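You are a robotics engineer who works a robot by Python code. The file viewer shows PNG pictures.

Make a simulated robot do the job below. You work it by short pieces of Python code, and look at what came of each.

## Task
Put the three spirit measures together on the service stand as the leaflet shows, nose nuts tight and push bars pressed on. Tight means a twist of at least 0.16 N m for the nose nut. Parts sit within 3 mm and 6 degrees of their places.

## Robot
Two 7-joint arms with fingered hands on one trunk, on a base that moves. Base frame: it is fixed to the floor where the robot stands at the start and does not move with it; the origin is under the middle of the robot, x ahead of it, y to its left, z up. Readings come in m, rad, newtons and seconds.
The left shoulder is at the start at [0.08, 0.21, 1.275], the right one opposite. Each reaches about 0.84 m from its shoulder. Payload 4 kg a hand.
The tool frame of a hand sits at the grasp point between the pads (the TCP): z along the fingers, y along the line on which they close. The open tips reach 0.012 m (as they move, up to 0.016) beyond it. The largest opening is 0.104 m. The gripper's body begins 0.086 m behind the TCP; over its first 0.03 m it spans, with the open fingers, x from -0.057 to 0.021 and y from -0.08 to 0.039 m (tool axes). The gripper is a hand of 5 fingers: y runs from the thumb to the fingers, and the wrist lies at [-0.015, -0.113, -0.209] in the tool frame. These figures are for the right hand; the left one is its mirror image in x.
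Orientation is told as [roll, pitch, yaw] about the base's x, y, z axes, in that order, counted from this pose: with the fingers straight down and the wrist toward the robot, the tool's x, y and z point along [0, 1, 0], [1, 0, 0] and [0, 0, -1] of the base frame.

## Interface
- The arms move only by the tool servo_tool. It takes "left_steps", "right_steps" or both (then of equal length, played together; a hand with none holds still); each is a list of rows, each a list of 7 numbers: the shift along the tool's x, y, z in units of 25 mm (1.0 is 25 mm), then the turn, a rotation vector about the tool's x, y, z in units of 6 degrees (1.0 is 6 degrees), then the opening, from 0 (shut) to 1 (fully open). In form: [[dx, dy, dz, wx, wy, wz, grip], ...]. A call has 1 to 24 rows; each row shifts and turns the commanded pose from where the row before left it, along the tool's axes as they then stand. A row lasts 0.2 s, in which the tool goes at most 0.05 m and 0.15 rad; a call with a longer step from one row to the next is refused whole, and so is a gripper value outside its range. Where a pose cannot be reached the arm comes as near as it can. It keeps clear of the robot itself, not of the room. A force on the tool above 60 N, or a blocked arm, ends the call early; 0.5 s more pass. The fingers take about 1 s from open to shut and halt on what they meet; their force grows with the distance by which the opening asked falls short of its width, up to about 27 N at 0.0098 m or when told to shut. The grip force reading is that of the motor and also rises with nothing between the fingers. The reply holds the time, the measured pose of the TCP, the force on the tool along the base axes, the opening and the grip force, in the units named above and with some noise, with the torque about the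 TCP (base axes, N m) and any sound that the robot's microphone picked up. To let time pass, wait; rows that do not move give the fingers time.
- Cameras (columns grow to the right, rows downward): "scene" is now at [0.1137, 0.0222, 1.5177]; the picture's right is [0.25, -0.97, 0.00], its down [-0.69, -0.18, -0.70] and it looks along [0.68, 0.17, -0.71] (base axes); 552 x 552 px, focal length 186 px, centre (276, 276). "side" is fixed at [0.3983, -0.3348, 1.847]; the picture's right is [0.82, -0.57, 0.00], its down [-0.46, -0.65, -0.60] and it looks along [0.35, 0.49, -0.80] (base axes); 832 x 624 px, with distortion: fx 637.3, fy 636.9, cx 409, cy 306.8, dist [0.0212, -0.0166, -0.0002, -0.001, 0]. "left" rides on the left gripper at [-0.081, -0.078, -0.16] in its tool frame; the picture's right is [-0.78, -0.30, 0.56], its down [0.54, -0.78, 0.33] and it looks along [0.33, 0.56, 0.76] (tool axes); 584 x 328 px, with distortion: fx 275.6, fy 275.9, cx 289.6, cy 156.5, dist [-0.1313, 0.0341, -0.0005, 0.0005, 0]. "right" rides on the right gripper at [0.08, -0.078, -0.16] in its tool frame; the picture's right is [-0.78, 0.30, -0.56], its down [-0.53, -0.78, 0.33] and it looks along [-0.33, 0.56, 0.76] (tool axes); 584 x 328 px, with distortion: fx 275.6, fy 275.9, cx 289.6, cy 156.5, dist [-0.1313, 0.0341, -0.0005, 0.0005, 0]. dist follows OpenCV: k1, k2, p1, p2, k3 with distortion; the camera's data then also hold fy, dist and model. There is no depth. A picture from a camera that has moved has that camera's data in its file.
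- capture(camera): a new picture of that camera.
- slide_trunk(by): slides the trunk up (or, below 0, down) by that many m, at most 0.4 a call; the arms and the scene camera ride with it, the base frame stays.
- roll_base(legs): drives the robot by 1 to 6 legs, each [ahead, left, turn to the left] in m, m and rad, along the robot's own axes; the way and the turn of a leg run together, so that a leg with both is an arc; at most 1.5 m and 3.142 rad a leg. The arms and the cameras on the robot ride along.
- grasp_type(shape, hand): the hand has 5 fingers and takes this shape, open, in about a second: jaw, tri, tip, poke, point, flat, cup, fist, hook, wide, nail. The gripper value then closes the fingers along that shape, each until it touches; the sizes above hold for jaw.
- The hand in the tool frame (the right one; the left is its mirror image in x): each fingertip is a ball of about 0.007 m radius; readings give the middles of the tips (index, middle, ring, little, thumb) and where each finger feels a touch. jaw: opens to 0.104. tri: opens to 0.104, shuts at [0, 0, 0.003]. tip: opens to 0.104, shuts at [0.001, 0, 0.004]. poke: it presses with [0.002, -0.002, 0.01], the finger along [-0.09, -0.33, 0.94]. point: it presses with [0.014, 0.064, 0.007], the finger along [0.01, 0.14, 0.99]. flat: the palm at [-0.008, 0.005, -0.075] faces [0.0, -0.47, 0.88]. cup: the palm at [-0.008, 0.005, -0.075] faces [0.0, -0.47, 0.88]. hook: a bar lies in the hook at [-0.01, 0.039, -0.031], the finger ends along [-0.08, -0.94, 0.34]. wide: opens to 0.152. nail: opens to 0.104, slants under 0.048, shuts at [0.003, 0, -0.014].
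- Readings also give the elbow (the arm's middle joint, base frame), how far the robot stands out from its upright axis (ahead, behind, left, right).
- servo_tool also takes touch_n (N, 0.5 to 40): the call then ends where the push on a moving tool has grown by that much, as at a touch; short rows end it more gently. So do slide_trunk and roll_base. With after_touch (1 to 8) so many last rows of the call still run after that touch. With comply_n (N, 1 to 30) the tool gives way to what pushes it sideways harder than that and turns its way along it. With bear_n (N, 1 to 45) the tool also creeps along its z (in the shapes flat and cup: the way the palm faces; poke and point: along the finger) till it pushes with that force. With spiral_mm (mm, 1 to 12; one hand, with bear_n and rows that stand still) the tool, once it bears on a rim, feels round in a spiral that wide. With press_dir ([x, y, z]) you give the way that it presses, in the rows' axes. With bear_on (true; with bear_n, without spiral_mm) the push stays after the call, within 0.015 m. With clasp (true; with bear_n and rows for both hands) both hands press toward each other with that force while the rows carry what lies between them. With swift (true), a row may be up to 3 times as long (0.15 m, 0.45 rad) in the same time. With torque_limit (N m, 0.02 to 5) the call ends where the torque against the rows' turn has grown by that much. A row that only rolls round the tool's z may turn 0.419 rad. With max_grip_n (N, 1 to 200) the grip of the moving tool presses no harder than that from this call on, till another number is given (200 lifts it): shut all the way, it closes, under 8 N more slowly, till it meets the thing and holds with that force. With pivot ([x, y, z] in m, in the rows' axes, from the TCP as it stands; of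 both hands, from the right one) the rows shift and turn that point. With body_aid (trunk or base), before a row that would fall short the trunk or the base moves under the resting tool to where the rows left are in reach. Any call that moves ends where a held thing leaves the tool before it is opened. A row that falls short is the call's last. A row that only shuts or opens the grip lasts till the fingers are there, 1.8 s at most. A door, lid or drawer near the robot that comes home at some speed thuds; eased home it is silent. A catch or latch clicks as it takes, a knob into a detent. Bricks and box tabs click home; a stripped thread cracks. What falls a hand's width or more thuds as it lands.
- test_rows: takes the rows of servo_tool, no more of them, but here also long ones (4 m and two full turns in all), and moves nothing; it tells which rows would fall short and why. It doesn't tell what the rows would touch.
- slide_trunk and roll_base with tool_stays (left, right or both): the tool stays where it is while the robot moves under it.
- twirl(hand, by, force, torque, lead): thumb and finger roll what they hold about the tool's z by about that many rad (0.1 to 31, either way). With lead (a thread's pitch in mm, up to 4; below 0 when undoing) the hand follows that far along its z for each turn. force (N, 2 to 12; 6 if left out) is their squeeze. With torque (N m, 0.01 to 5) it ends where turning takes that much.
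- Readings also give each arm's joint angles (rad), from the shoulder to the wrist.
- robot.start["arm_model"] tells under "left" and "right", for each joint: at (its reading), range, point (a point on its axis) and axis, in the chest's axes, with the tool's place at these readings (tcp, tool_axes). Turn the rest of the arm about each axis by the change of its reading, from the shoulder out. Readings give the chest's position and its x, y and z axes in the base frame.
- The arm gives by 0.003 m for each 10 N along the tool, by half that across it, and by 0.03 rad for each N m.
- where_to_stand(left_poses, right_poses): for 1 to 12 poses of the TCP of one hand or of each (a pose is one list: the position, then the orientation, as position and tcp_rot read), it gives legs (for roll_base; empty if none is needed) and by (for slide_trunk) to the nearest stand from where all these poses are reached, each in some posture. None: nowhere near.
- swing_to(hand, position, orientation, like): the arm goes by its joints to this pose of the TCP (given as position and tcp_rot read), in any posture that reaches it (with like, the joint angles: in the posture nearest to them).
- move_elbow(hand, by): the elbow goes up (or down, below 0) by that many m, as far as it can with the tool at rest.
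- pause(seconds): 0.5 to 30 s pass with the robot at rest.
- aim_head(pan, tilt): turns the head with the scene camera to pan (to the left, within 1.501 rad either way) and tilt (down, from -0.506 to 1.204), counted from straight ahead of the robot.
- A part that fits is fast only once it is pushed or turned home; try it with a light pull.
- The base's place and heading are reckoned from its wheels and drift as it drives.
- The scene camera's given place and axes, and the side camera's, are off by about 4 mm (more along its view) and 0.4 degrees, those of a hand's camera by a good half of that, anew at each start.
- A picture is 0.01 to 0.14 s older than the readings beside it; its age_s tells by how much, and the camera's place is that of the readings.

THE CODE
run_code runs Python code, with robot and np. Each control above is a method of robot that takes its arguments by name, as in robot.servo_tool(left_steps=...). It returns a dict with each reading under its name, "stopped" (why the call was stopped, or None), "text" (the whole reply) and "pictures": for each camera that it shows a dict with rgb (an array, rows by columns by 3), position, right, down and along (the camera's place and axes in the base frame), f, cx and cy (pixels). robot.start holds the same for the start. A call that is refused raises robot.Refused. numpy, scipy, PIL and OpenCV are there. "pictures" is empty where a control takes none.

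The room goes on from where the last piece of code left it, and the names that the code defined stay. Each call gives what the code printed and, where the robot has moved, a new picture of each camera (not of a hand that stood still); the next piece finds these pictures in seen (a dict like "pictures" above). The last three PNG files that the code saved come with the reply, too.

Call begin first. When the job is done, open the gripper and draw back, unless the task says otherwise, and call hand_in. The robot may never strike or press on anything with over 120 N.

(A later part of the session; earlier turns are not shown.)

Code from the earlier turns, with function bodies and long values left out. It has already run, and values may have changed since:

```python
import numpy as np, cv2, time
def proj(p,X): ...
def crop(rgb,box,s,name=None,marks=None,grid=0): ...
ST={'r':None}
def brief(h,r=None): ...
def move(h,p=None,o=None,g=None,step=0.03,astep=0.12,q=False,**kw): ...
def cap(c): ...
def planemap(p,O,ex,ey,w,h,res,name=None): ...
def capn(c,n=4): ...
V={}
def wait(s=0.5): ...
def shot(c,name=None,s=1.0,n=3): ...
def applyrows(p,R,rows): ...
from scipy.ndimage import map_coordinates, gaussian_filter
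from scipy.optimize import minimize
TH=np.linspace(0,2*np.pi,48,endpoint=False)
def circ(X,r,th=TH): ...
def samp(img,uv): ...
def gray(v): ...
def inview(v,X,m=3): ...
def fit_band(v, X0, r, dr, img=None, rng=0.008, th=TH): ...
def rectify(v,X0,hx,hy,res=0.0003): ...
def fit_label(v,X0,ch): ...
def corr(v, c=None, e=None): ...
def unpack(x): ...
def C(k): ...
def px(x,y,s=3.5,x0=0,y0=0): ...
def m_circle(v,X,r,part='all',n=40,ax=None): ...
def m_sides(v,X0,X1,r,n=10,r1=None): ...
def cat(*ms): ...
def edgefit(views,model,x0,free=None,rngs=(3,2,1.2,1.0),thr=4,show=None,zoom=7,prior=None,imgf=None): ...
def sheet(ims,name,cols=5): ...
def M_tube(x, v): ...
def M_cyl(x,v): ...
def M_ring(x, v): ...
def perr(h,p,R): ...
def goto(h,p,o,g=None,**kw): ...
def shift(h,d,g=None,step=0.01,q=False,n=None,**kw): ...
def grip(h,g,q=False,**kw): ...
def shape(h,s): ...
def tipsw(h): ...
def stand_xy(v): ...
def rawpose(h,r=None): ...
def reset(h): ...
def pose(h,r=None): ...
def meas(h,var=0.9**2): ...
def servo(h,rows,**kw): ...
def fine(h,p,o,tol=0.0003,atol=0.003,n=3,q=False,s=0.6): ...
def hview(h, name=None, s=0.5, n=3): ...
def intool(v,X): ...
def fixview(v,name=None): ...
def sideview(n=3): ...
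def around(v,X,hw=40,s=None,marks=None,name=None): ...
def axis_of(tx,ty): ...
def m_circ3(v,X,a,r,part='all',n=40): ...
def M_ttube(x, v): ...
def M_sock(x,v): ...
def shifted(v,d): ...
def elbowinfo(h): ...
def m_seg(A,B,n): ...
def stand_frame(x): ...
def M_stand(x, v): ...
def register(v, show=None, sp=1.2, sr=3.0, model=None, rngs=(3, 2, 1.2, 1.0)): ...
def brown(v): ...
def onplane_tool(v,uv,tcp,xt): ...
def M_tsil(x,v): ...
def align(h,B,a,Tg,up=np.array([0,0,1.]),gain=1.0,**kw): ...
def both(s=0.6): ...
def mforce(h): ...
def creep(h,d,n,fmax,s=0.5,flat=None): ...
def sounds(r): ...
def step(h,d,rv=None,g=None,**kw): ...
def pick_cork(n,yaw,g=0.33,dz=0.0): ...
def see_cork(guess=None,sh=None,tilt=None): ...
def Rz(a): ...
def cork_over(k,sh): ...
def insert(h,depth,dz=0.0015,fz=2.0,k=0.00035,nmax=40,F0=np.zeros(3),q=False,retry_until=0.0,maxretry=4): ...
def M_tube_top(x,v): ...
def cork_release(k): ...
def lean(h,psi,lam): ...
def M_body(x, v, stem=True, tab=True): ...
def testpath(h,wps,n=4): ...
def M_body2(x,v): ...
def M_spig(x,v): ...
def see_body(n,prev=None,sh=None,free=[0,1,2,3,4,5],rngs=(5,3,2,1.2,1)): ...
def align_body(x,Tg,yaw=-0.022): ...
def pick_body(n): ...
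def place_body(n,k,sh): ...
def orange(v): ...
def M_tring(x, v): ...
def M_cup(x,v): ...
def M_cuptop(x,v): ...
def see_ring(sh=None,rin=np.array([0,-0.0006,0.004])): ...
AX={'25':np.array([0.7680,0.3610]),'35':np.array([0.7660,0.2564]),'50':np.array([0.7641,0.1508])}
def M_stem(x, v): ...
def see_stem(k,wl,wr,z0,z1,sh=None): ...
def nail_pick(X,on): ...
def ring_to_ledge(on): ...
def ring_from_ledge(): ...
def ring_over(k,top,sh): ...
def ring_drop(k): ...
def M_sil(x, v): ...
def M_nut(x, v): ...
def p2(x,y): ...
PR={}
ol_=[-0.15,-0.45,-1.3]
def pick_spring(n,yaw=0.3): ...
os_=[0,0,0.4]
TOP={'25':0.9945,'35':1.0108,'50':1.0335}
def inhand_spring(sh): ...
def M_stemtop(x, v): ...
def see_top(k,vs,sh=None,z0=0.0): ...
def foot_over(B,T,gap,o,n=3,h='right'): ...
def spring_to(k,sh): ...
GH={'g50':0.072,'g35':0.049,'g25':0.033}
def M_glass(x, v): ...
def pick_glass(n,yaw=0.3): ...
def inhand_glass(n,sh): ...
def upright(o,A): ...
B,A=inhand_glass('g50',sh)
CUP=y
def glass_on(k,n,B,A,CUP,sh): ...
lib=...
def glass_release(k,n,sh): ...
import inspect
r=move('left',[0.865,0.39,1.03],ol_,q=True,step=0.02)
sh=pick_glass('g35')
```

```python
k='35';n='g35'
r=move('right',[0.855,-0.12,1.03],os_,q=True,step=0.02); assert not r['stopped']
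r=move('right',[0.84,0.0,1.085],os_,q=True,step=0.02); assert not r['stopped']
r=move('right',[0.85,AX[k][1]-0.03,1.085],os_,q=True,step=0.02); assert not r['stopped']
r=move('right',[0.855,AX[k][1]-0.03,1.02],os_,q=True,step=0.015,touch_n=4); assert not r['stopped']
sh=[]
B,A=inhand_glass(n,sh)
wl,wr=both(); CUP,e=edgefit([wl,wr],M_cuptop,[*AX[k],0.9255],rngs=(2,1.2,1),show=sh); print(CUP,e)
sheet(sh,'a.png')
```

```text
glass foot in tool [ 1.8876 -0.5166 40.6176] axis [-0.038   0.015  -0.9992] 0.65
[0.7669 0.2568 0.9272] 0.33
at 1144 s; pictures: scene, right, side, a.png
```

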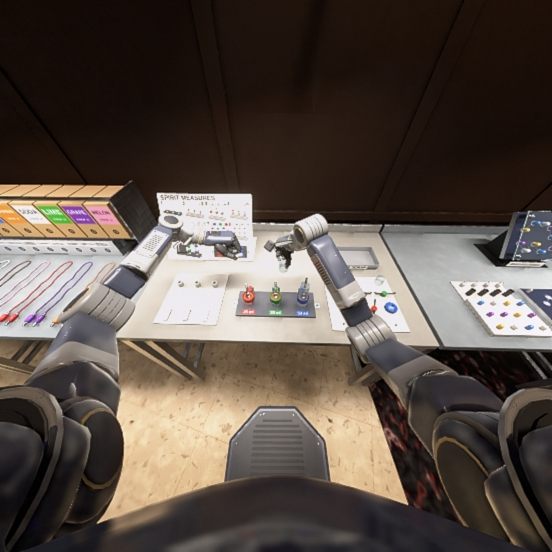

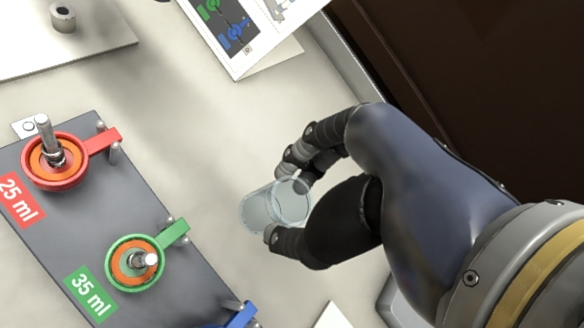

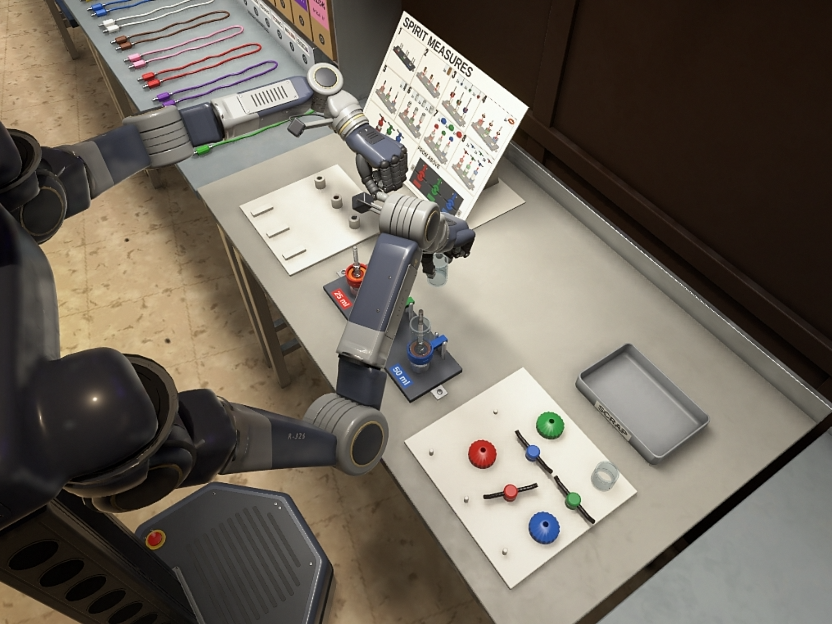

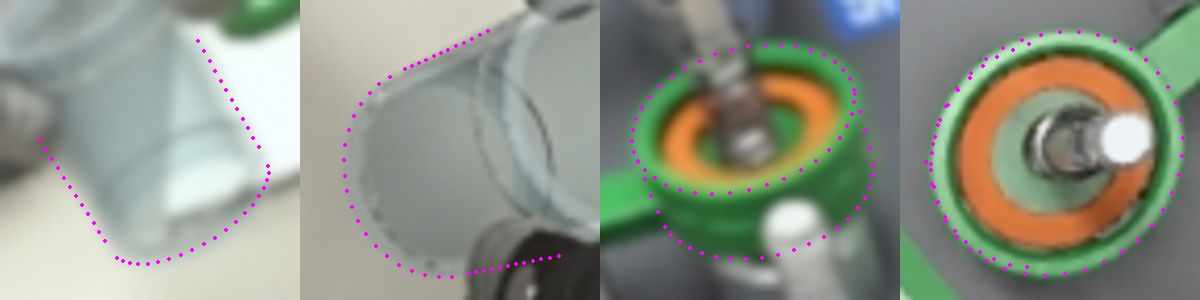

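```python
r=move('right',[0.845,AX[k][1]-0.01,0.985],os_,q=True,step=0.015,touch_n=4); assert not r['stopped']
sh=[]
B,A=inhand_glass(n,sh)
wl,wr=both(); 
CUP2,e=edgefit([wl,wr],M_cuptop,[*AX[k],0.9255],rngs=(2,1.2,1),show=sh); print(CUP2,e)
CUP3,e=edgefit([wl,wr],M_cuptop,[*AX[k],0.9255],free=[0,1],rngs=(2,1.2,1)); print(CUP3,e)
c=wr['tcp'][0]+wr['tcp'][1]@[0,0,0.02]
sh2=[around(wl,c,45,s=7),around(wr,c,45,s=7)]
sheet(sh,'a.png'); sheet(sh2,'b.png')
```

```text
glass foot in tool [-1.4553 -0.3143 40.7184] axis [ 0.1065  0.0145 -0.9942] 0.75
[0.7665 0.257  0.9276] 0.33
[0.7666 0.2566 0.9255] 0.5
at 1147 s; pictures: scene, right, side, a.png, b.png
```

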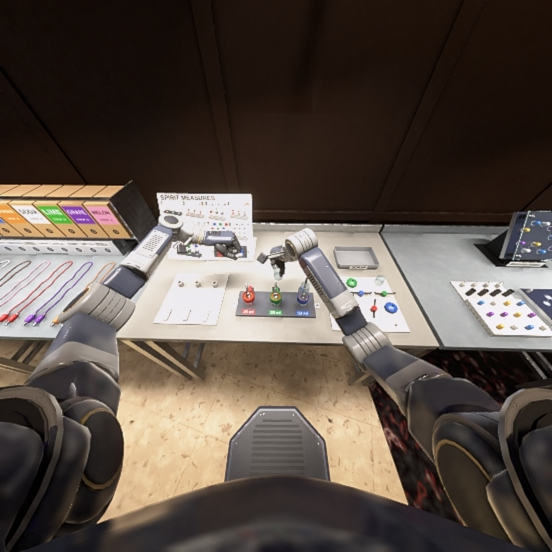

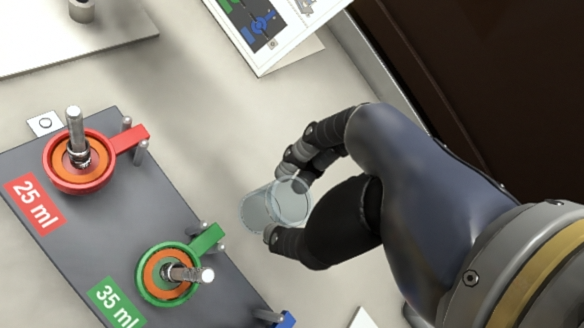

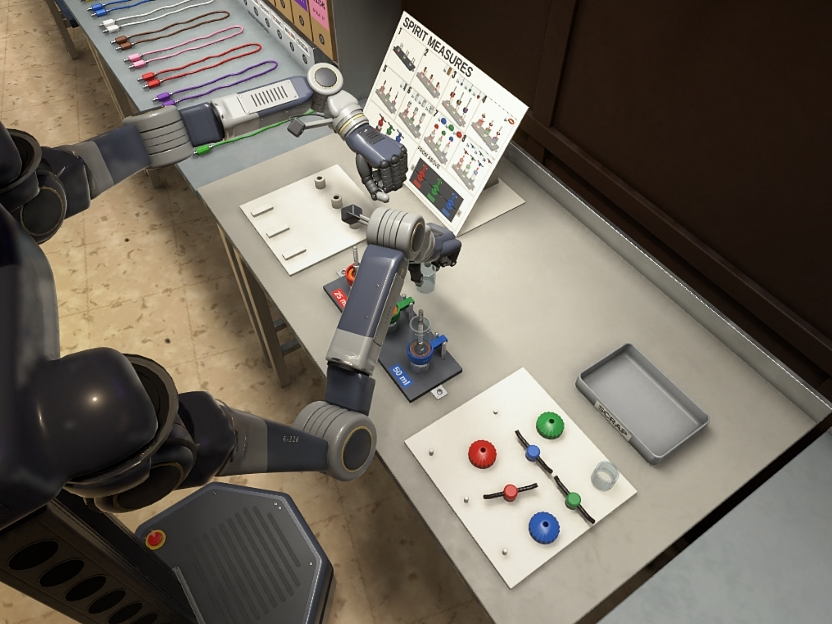

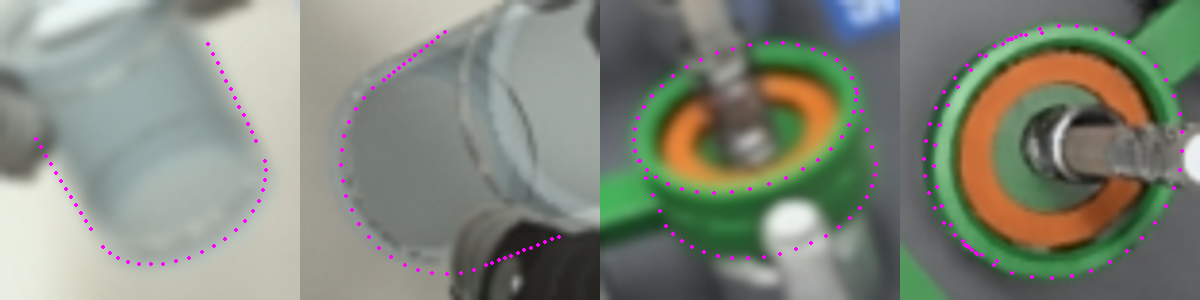

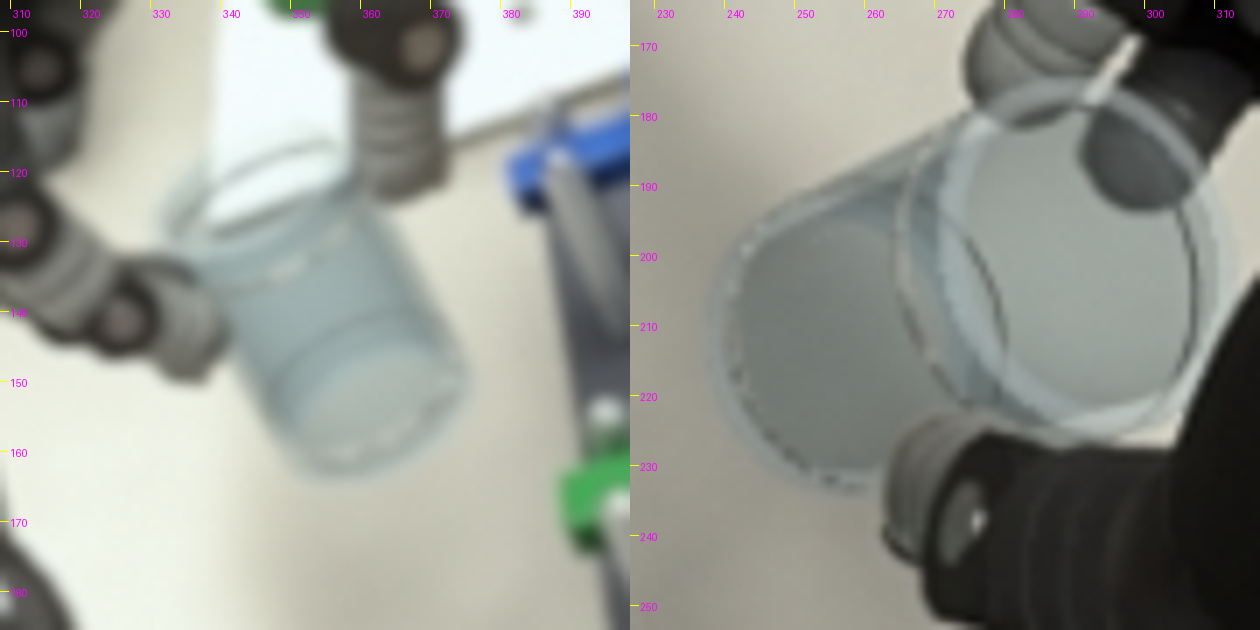

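```python
def bluish(v):
    f=v['rgb'].astype(float); s=(f[...,2]-f[...,0])/(f.sum(2)+30)*1500
    return np.stack([gaussian_filter(s,0.5)])
def inhand_glass2(n,sh,vs=None,freeH=False):
    H=GH[n]; wl,wr=vs or both(); p,R=wr['tcp']; zb=0.0036+H-0.009; b=p+R@[0.0002,0,zb]; a=-R[:,2]
    def pr(x):
        a=axis_of(x[3]*10,x[4]*10); g=intool(wr,x[:3]+a*(x[5]-0.009)); return (g-[0.0002,0.0,0.0036])*1000/np.array([0.6,0.6,1.5])
    def M(x,v):
        b=np.array(x[:3]);a=axis_of(x[3]*10,x[4]*10)
        S=m_sides(v,b,b+a*(x[5]-0.012),0.018,n=12); C=m_circ3(v,b,a,0.018,'front')
        ms=[S,C]
        if v['cam']=='right': ms.append(m_circ3(v,b+a*x[5],a,0.018,'all'))
        P,T=cat(*ms); 
        if v['cam']=='right':
            if 'keep' not in st:
                uv=proj(v,P); g=gaussian_filter(gray(v),1.0); from scipy.ndimage import minimum_filter
                st['keep']=samp(minimum_filter(g,5),uv)>85
            P,T=P[st['keep']],T[st['keep']]
        return P,T
    st={}
    x,e=edgefit([wl,wr],M,[*b,a[0]/10,a[1]/10,H],free=[0,1,2,3,4]+([5] if freeH else []),show=sh,rngs=(2.5,2,1.5,1.2),prior=pr,thr=8,imgf=bluish)
    B=intool(wr,x[:3]); A=R.T@axis_of(x[3]*10,x[4]*10); print('glass foot in tool',B*1000,'axis',A,'H',x[5],e)
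    return B,A
sh=[]
B,A=inhand_glass2(n,sh,(wl,wr)); inhand_glass2(n,sh,(wl,wr),True)
sheet(sh,'a.png')
im=[crop(np.repeat(np.clip(bluish(v)[0]*1.5+128,0,255).astype(np.uint8)[...,None],3,2),b,5) for v,b in((wl,(310,95,400,185)),(wr,(228,163,318,253)))]
sheet(im,'b.png')
```

```text
glass foot in tool [ 0.8936  0.3434 43.3728] axis [ 0.0036 -0.0054 -1.    ] H 0.049 0.32
glass foot in tool [ 1.0524  0.2155 43.142 ] axis [-0.004   0.0017 -1.    ] H 0.04798609028818438 0.3
at 1147 s; pictures: a.png, b.png
```

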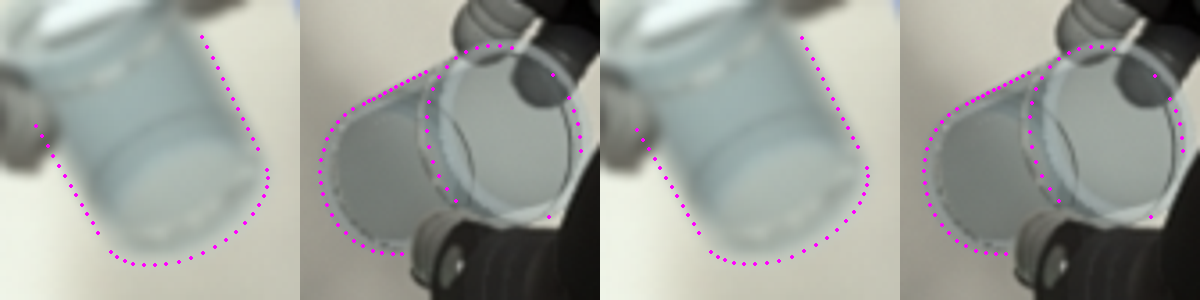

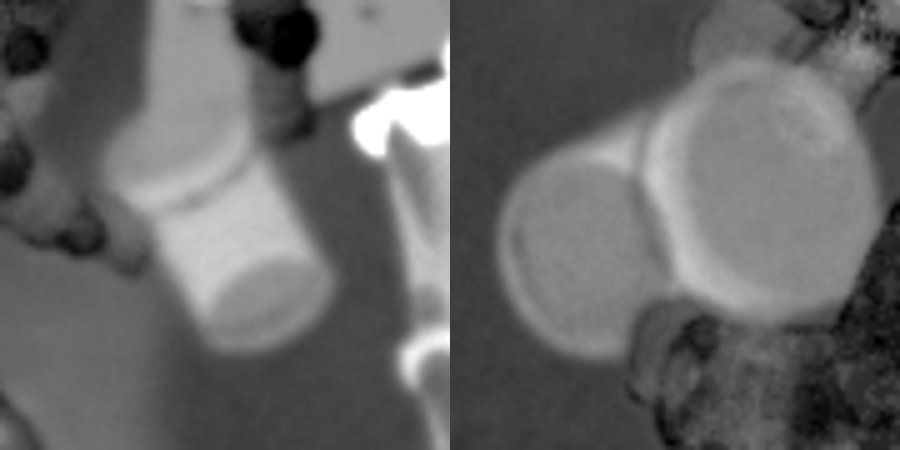

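```python
sh=[]
CUP=np.array([0.7665,0.2567,0.9255])
res=glass_on(k,n,B,A,CUP,sh)
sheet(sh,'a.png',cols=4)
```

```text
off [ 0.7 -0.2 -1.1] (array([-0.7,  0. , -0.7,  0.6, -5.3, -2.9]), 0.23)
  off [ 0.6 -0.1  0.6] (array([-1.2,  0.3, -1.3, -0.3, -6.5, -2.6]), 0.23)
  off [ 0.6 -0.1  0.6] (array([-1.4,  0.4, -1.9,  0.4, -6.5, -2.3]), 0.25)
0 done 0.0 z 0.9737 F [-0.6  0.3 -0.1]
1 done 1.0 z 0.9737 F [-0.  -0.2  0.2]
2 done 2.0 z 0.9711 F [-0.5  0.   0.1]
3 done 3.0 z 0.9710 F [-0.   0.3  0.2]
4 done 4.0 z 0.9690 F [-0.2  0.   0.7]
5 done 5.0 z 0.9671 F [-0.5  0.4  0.1]
6 done 6.0 z 0.9666 F [-0.2  0.1  0.4]
7 done 7.0 z 0.9664 F [-0.1  0.   0.3]
8 done 8.0 z 0.9655 F [-0.  0. -0.]
9 done 9.0 z 0.9640 F [ 0.2 -0.   2.5]
('force', 0.009000000000000001)
foot [0.7671 0.2565 0.921 ]
at 1169 s; pictures: scene, right, side, a.png
```

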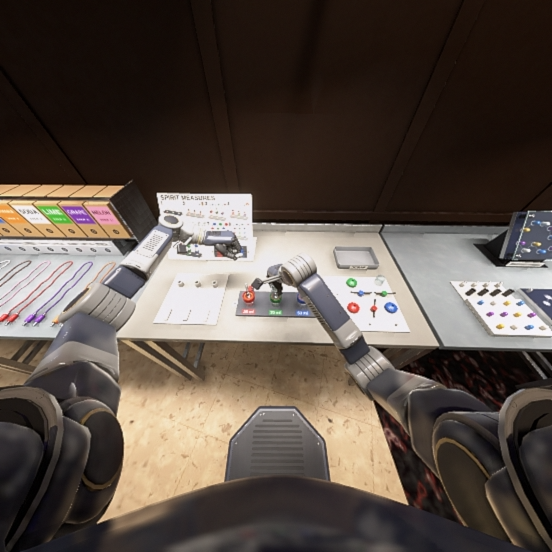

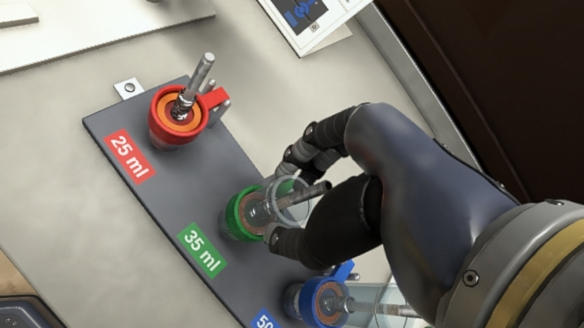

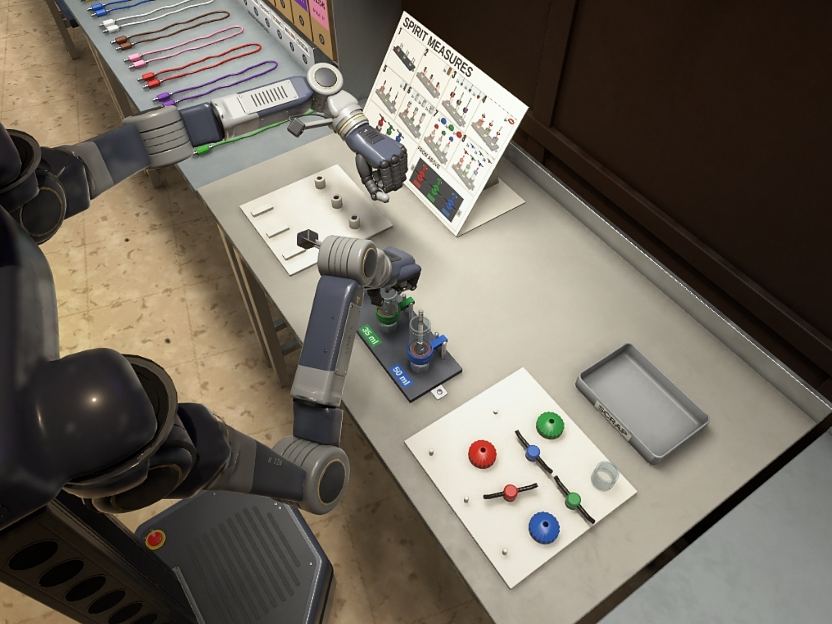

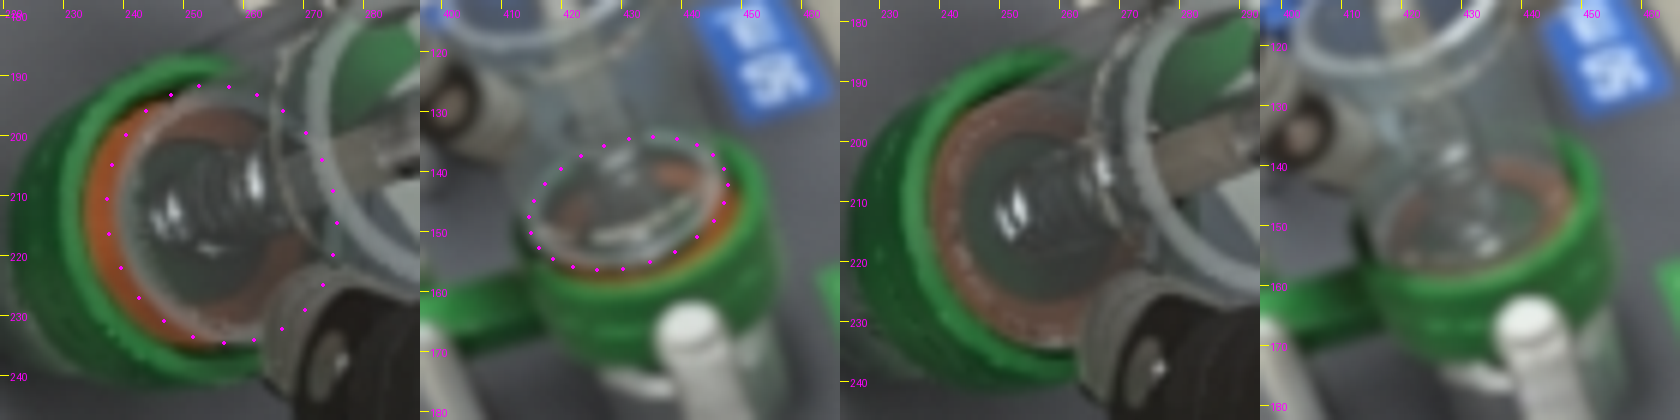

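```python
sh=[]
glass_release(k,n,sh)
sheet(sh[:2],'a.png'); sheet(sh[2:],'b.png')
```

```text
[]
glass foot [0.7688 0.2566 0.9231] tilt [-4.5118 -0.7903] 0.45
at 1176 s; pictures: scene, right, side, a.png, b.png
```

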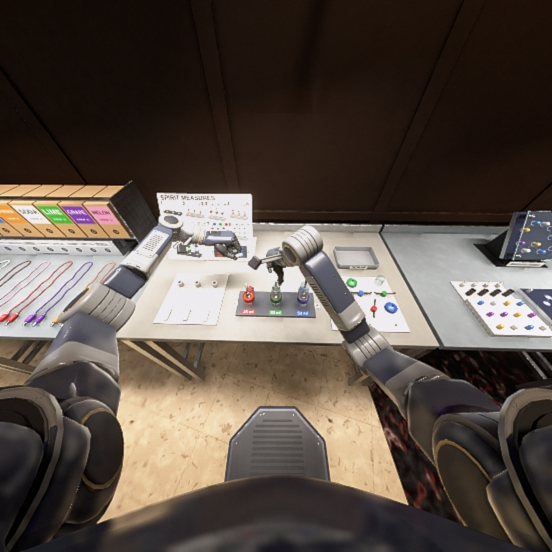

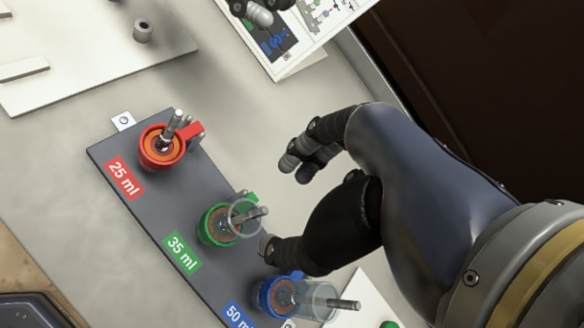

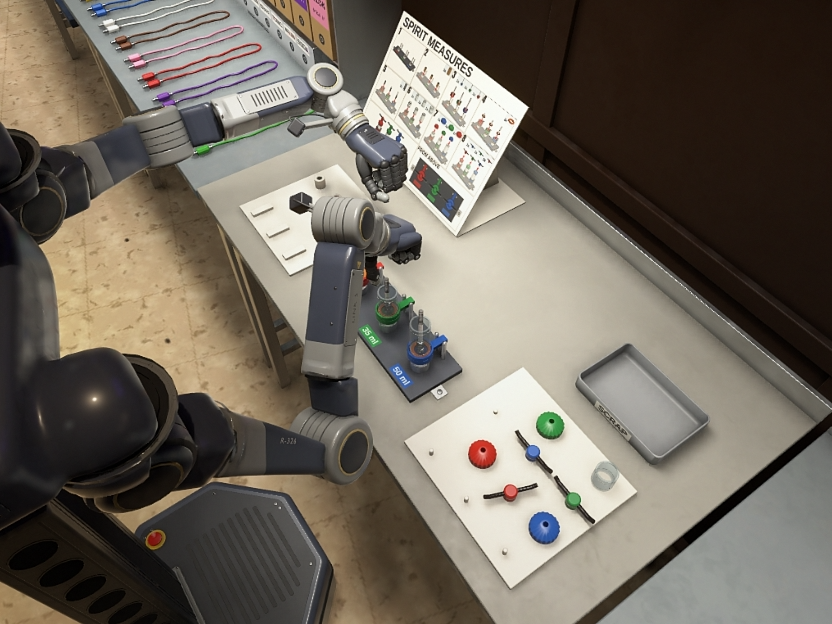

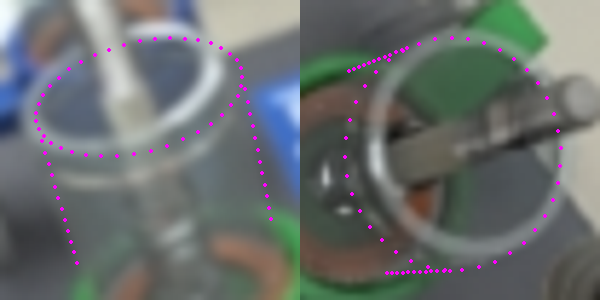

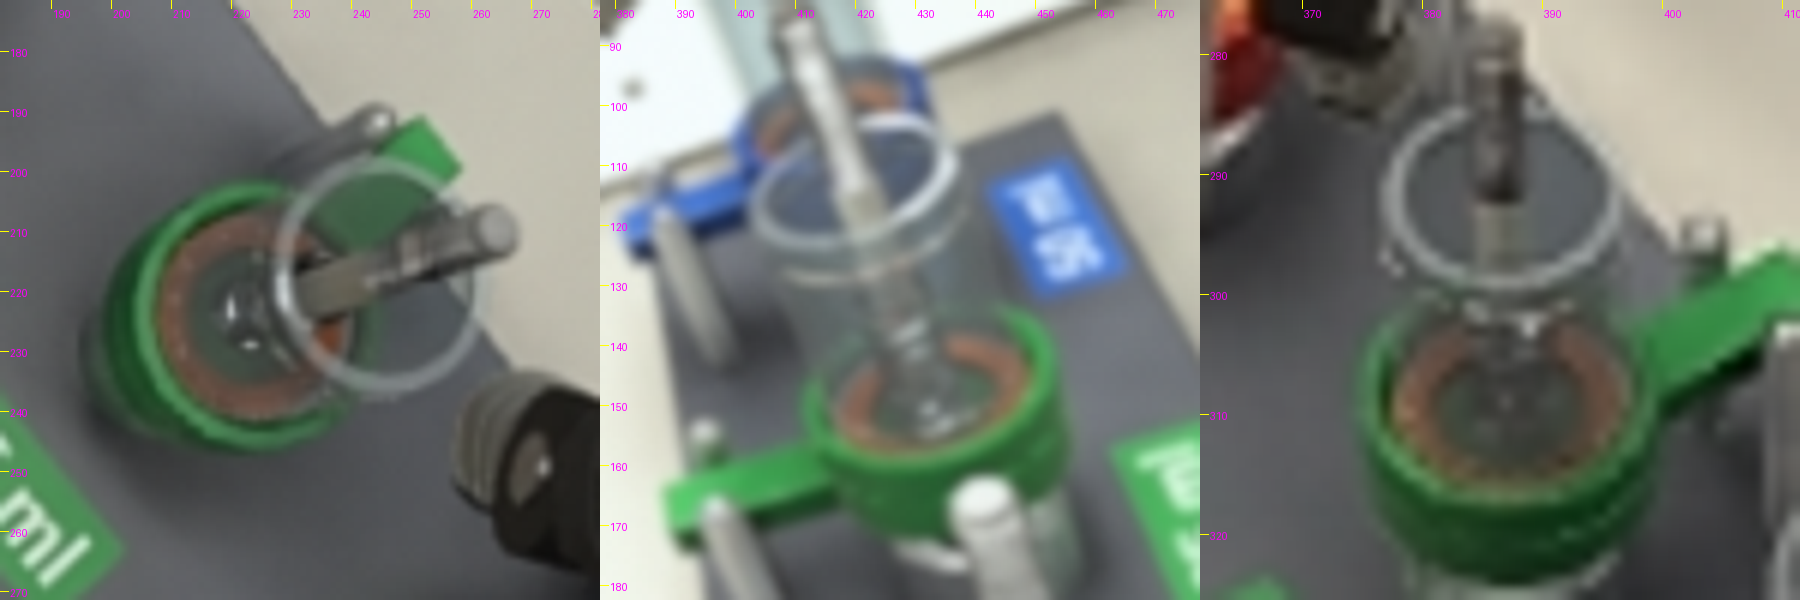

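```python
def rim_fit(vs,X0,r=0.0168,dr=0.0022,sh=None):
    imgs=[gaussian_filter(gray(v),0.5) for v in vs]
    def sc(x):
        X=np.array(X0)+x/1000; s=0
        for v,im in zip(vs,imgs):
            a=samp(im,proj(v,circ(X,r)));b=samp(im,proj(v,circ(X,r+dr)));c=samp(im,proj(v,circ(X,r-dr)))
            s+=np.clip(np.minimum(a-b,a-c),-10,25).mean()
        return -s
    g=np.arange(-3,3.1,1.0); best=min(((sc(np.array([a,b,c])),a,b,c) for a in g for b in g for c in g))
    s=minimize(sc,np.array(best[1:]),method='Nelder-Mead',options=dict(xatol=0.02,fatol=1e-3,initial_simplex=np.array(best[1:])+np.vstack([np.zeros(3),np.eye(3)*.5])))
    X=np.array(X0)+s.x/1000
    if sh is not None: sh+=[around(v,X,25,s=6,marks=proj(v,circ(X,r,TH[::2]))) for v in vs]
    return X,-s.fun
wl,wr=both(); sv=sideview(); sh=[]
for kk,nn in(('35','g35'),('50','g50')):
    X,s=rim_fit([wl,wr,sv],[*AX[kk],0.9215+GH[nn]],sh=sh); print(kk,X,(X[:2]-AX[kk])*1000,s)
sheet(sh,'a.png',cols=6)
```

```text
35 [0.7674 0.2555 0.9746] [ 1.3914 -0.8942] 39.899595147613724
50 [0.7647 0.1526 0.9979] [0.6453 1.8479] 2.4576350413708408
at 1176 s; pictures: scene, side, a.png
```

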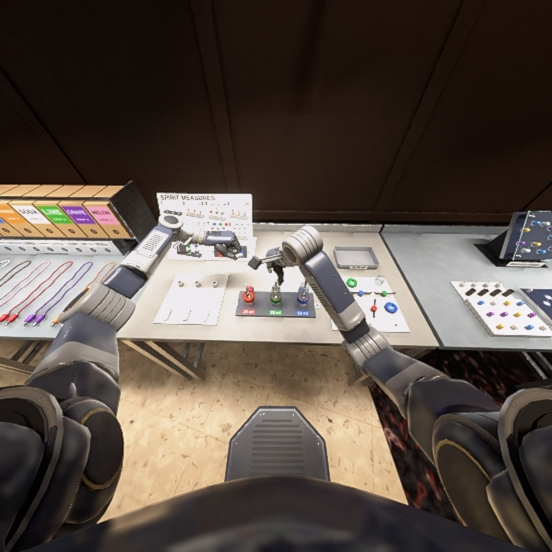

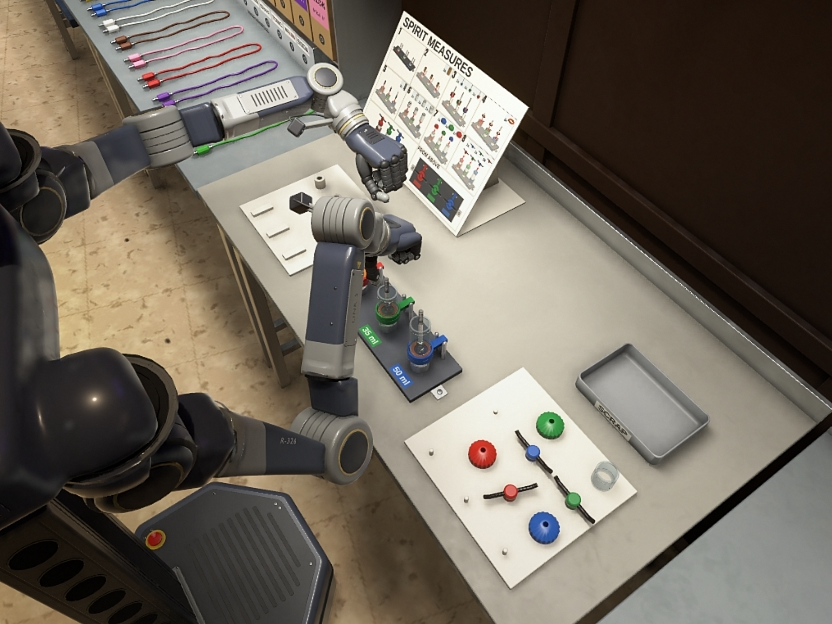

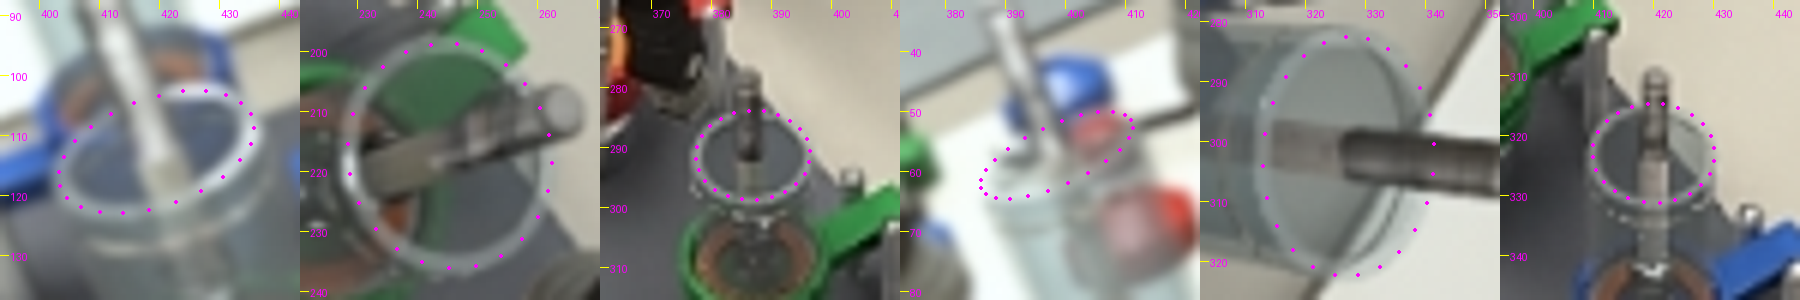

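```python
sh=[]
for kk in('25','35'):
    C,e=edgefit([wl,wr],M_cuptop,[*AX[kk],0.9255],rngs=(2,1.2,1)); print(kk,C,e)
print(wl['reg'],wr['reg'])
c=np.r_[AX['35'],0.945]
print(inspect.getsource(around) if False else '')
mk=lambda v,z:proj(v,circ([0.7668,0.2565,z],0.018,TH[::2]))
sh=[around(v,c,42,s=s,marks=np.vstack([mk(v,0.9215),mk(v,0.9705)])) for v,s in((wl,9),(wr,9))]+[around(sv,c,21,s=18,marks=np.vstack([mk(sv,0.9215),mk(sv,0.9705)]))]
sheet(sh,'a.png')
print(testpath('left',[([0.865,0.39,1.0],[-0.15,-0.7,-1.3]),([0.865,0.36,0.97],[-0.15,-0.8,-1.3])]))
```

```text
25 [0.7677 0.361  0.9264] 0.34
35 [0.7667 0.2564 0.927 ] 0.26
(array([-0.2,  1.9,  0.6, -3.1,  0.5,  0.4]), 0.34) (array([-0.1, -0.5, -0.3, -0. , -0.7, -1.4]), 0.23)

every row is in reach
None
at 1176 s; pictures: scene, side
```

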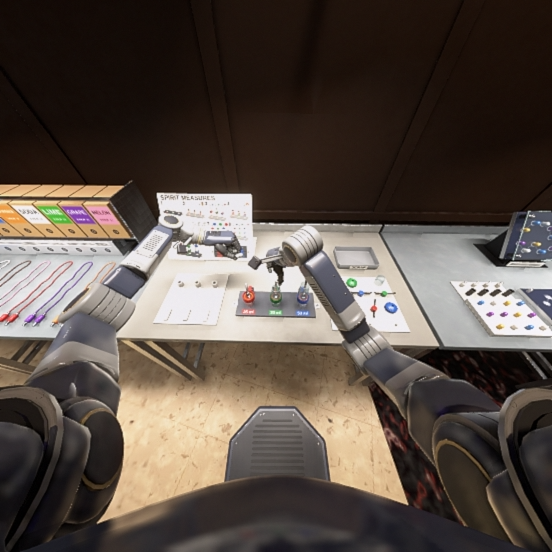

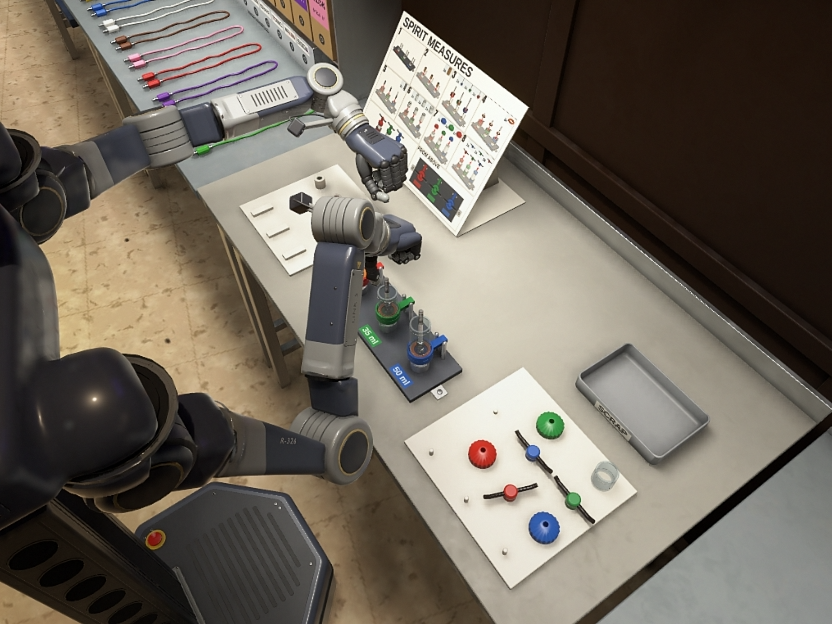

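View /workdir/runs/start0/a.png

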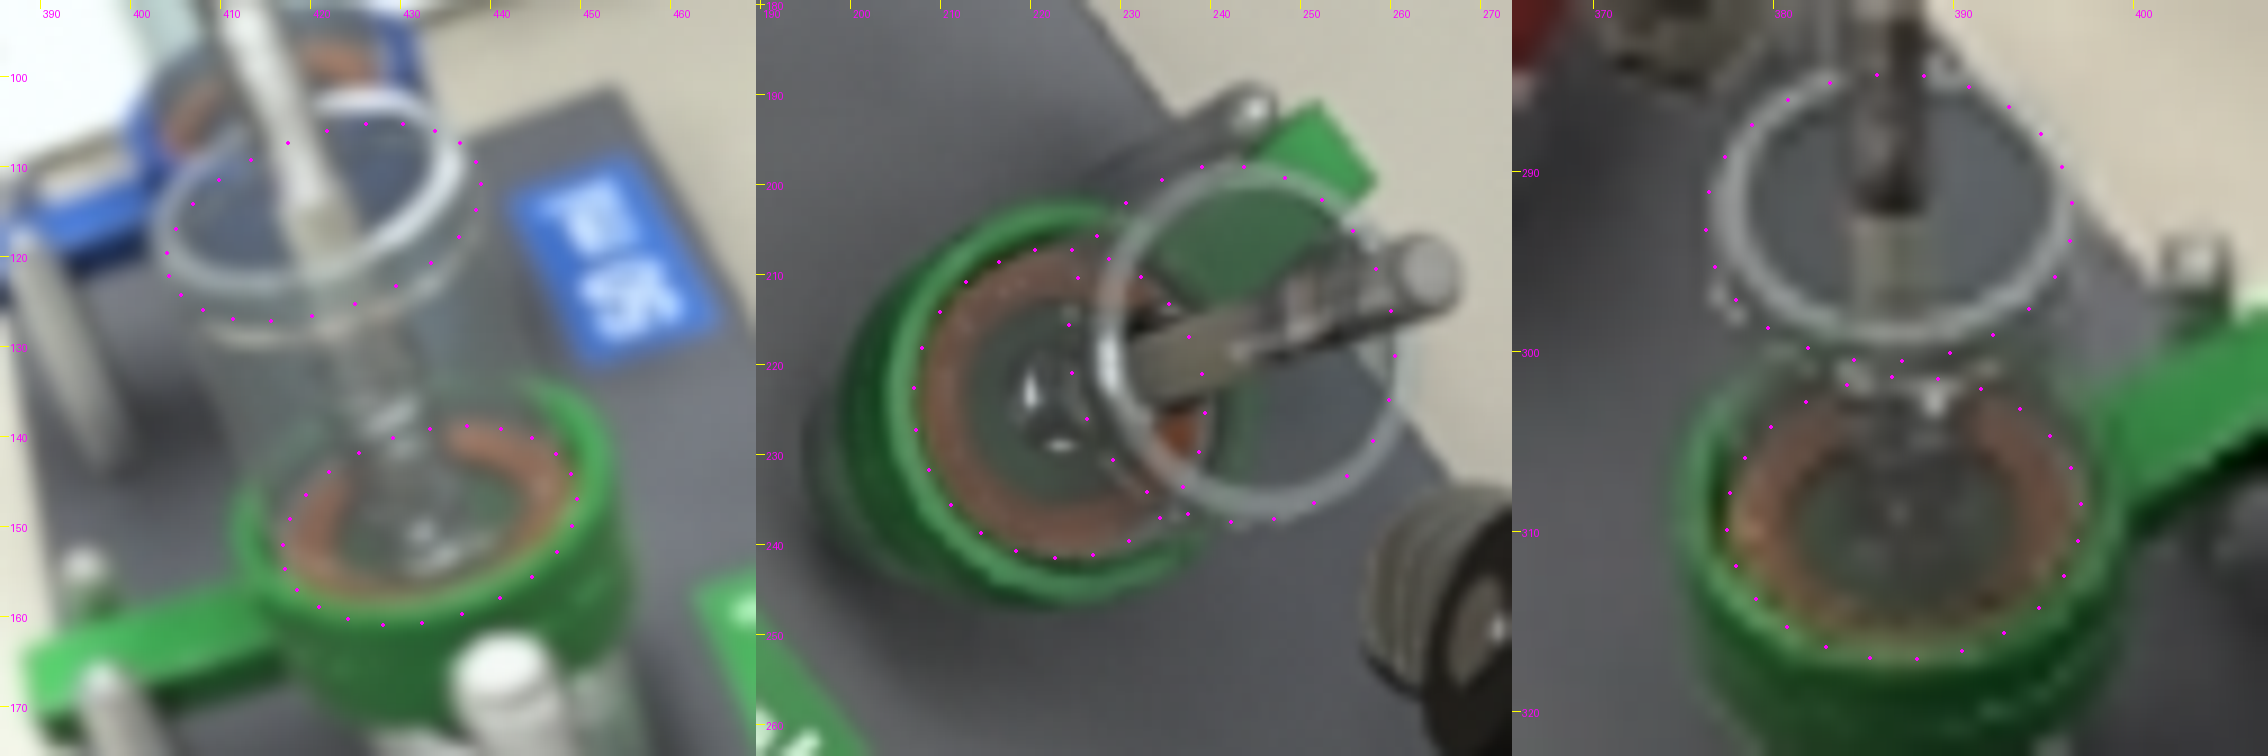

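```python
import os; print(os.getcwd()); sheet(sh,'c.png')
```

```text
/workdir/runs/start0
at 1176 s; pictures: none, as the robot has not moved
```

```python
V['l_before']=wl
move('right',[0.7670,0.2560,1.035],os_,g=0.19,q=True); wait(0.7)
print((np.array(ST['r']['right_fingertips'])*1000).round(1))
r=move('right',[0.7670,0.2560,0.990],os_,step=0.005,touch_n=3,q=True); print(r['stopped']); fine('right',[0.7670,0.2560,0.990],os_)
creep('right',[0,0,-0.001],12,2.5)
wl2,wr2=both(); print(wr2['tcp'][0])
X,s=rim_fit([wl2],[0.7674,0.2555,0.9726]); print(X,s)
sheet([crop(v,(390,85,470,175),7,grid=10) for v in(wl,wl2)],'a.png')
```

```text
[[ 10.1  16.7   4.2]
 [ -8.5  17.3   4.3]
 [-25.3  -7.4 -55. ]
 [-36.4  -7.8 -61.8]
 [  0.1 -16.8   2.3]]
None
fine right 1 err mm [0.1  0.07 0.05] mrad [ 0.6 -0.1 -0.5] raw [0.6 0.4 0.3] F [0.5, -0.3, -0.4]
0 raw [0.7664 0.255  0.9889] F [ 0.28 -0.39  0.2 ] T [0.03, 0.0, -0.01] w 0.0207 [] 
1 raw [0.7659 0.2551 0.9876] F [-0.08 -0.33  0.31] T [0.01, -0.01, 0.02] w 0.0207 [] 
2 raw [0.7676 0.2543 0.9873] F [ 0.08 -0.23 -0.2 ] T [0.02, -0.02, 0.01] w 0.0207 [] 
3 raw [0.7683 0.2564 0.9861] F [ 0.   -0.05  0.49] T [0.0, 0.01, 0.0] w 0.0207 [] 
4 raw [0.7677 0.2563 0.9861] F [ 0.77 -0.25  2.4 ] T [-0.02, -0.08, -0.03] w 0.0206 [] 
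[0.7667 0.2556 0.9853]
[0.7668 0.2555 0.9755] 2.0065765179684347
at 1187 s; pictures: scene, right, side, a.png
```

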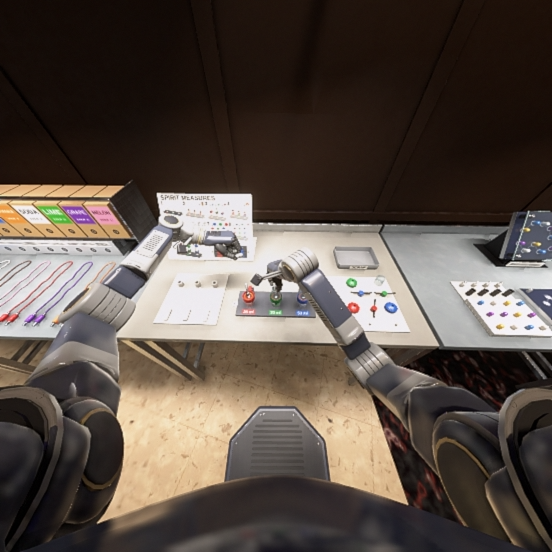

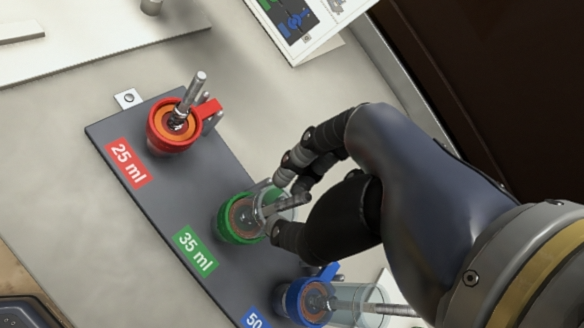

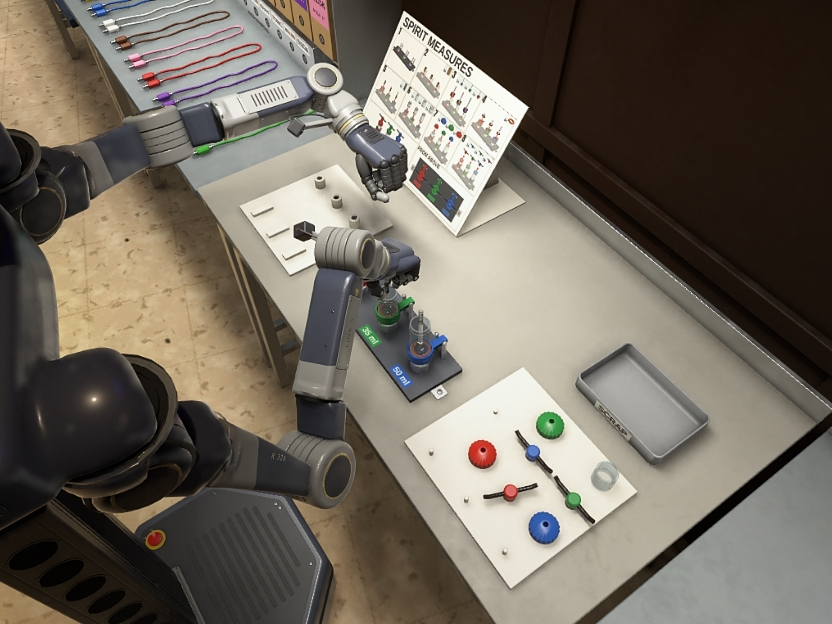

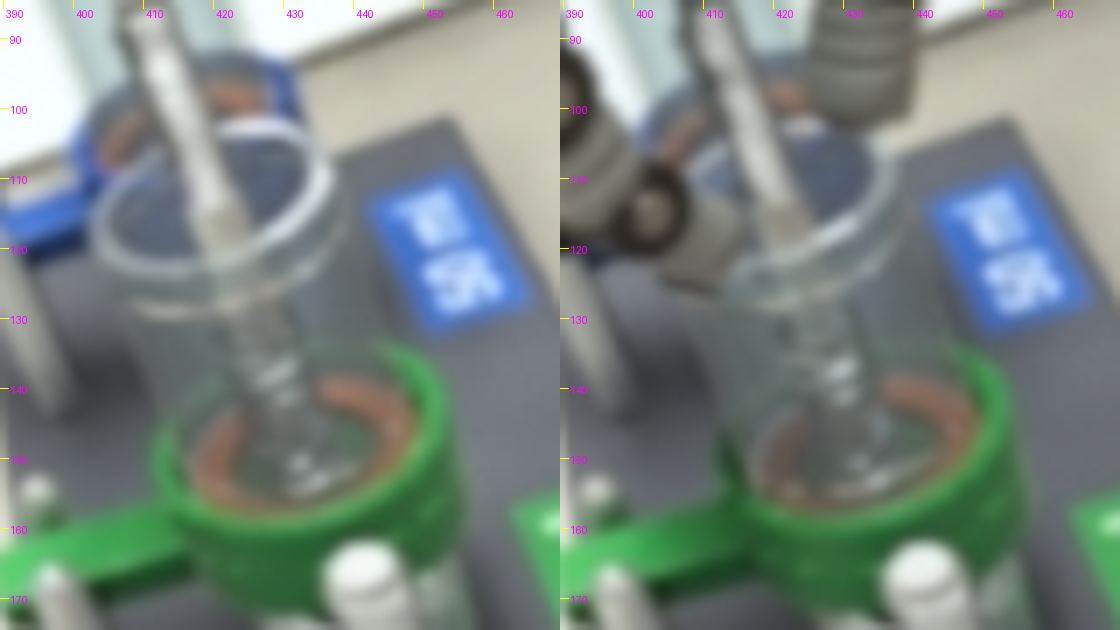

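```python
r=shift('right',[0,0,0.008],step=0.004,q=True)
r=move('right',[0.767,0.256,1.085],os_,q=True,step=0.012); assert not r['stopped']
r=move('right',[0.84,0.0,1.085],os_,q=True,step=0.025); assert not r['stopped']
r=move('left',[0.865,0.49,1.02],ol_,q=True,step=0.02); print(r['stopped'])
X=PR['g25']; o=[0,0,0.15]
r=move('right',[X[0],X[1],1.02],o,g=0.47,q=True); assert not r['stopped']
goto('right',[X[0],X[1],0.94],o,step=0.02)
v=hview('right'); sh=[]
x,e=edgefit([v],M_glass,[*X[:2],0.8685,0.018,0.033],free=[0,1],show=sh,rngs=(5,3,2,1.2)); print((x[:2]-X[:2])*1000,e)
c=np.r_[x[:2],0.89]
sh=[around(v,c,40,s=8,marks=np.vstack([proj(v,circ([x[0],x[1],0.8685+H],0.018,TH[::2]))])) for H in(0.033,0.037)]
sheet(sh,'a.png')
```

```text
None
fine right 2 err mm [ 0.11  0.03 -0.12] mrad [-0.1  0.5 -1. ] raw [ 0.5  0.1 -0.5] F [0.4, 0.5, -0.2]
[ 1.7448 -0.8529] 0.14
at 1201 s; pictures: scene, right, left, side, a.png
```

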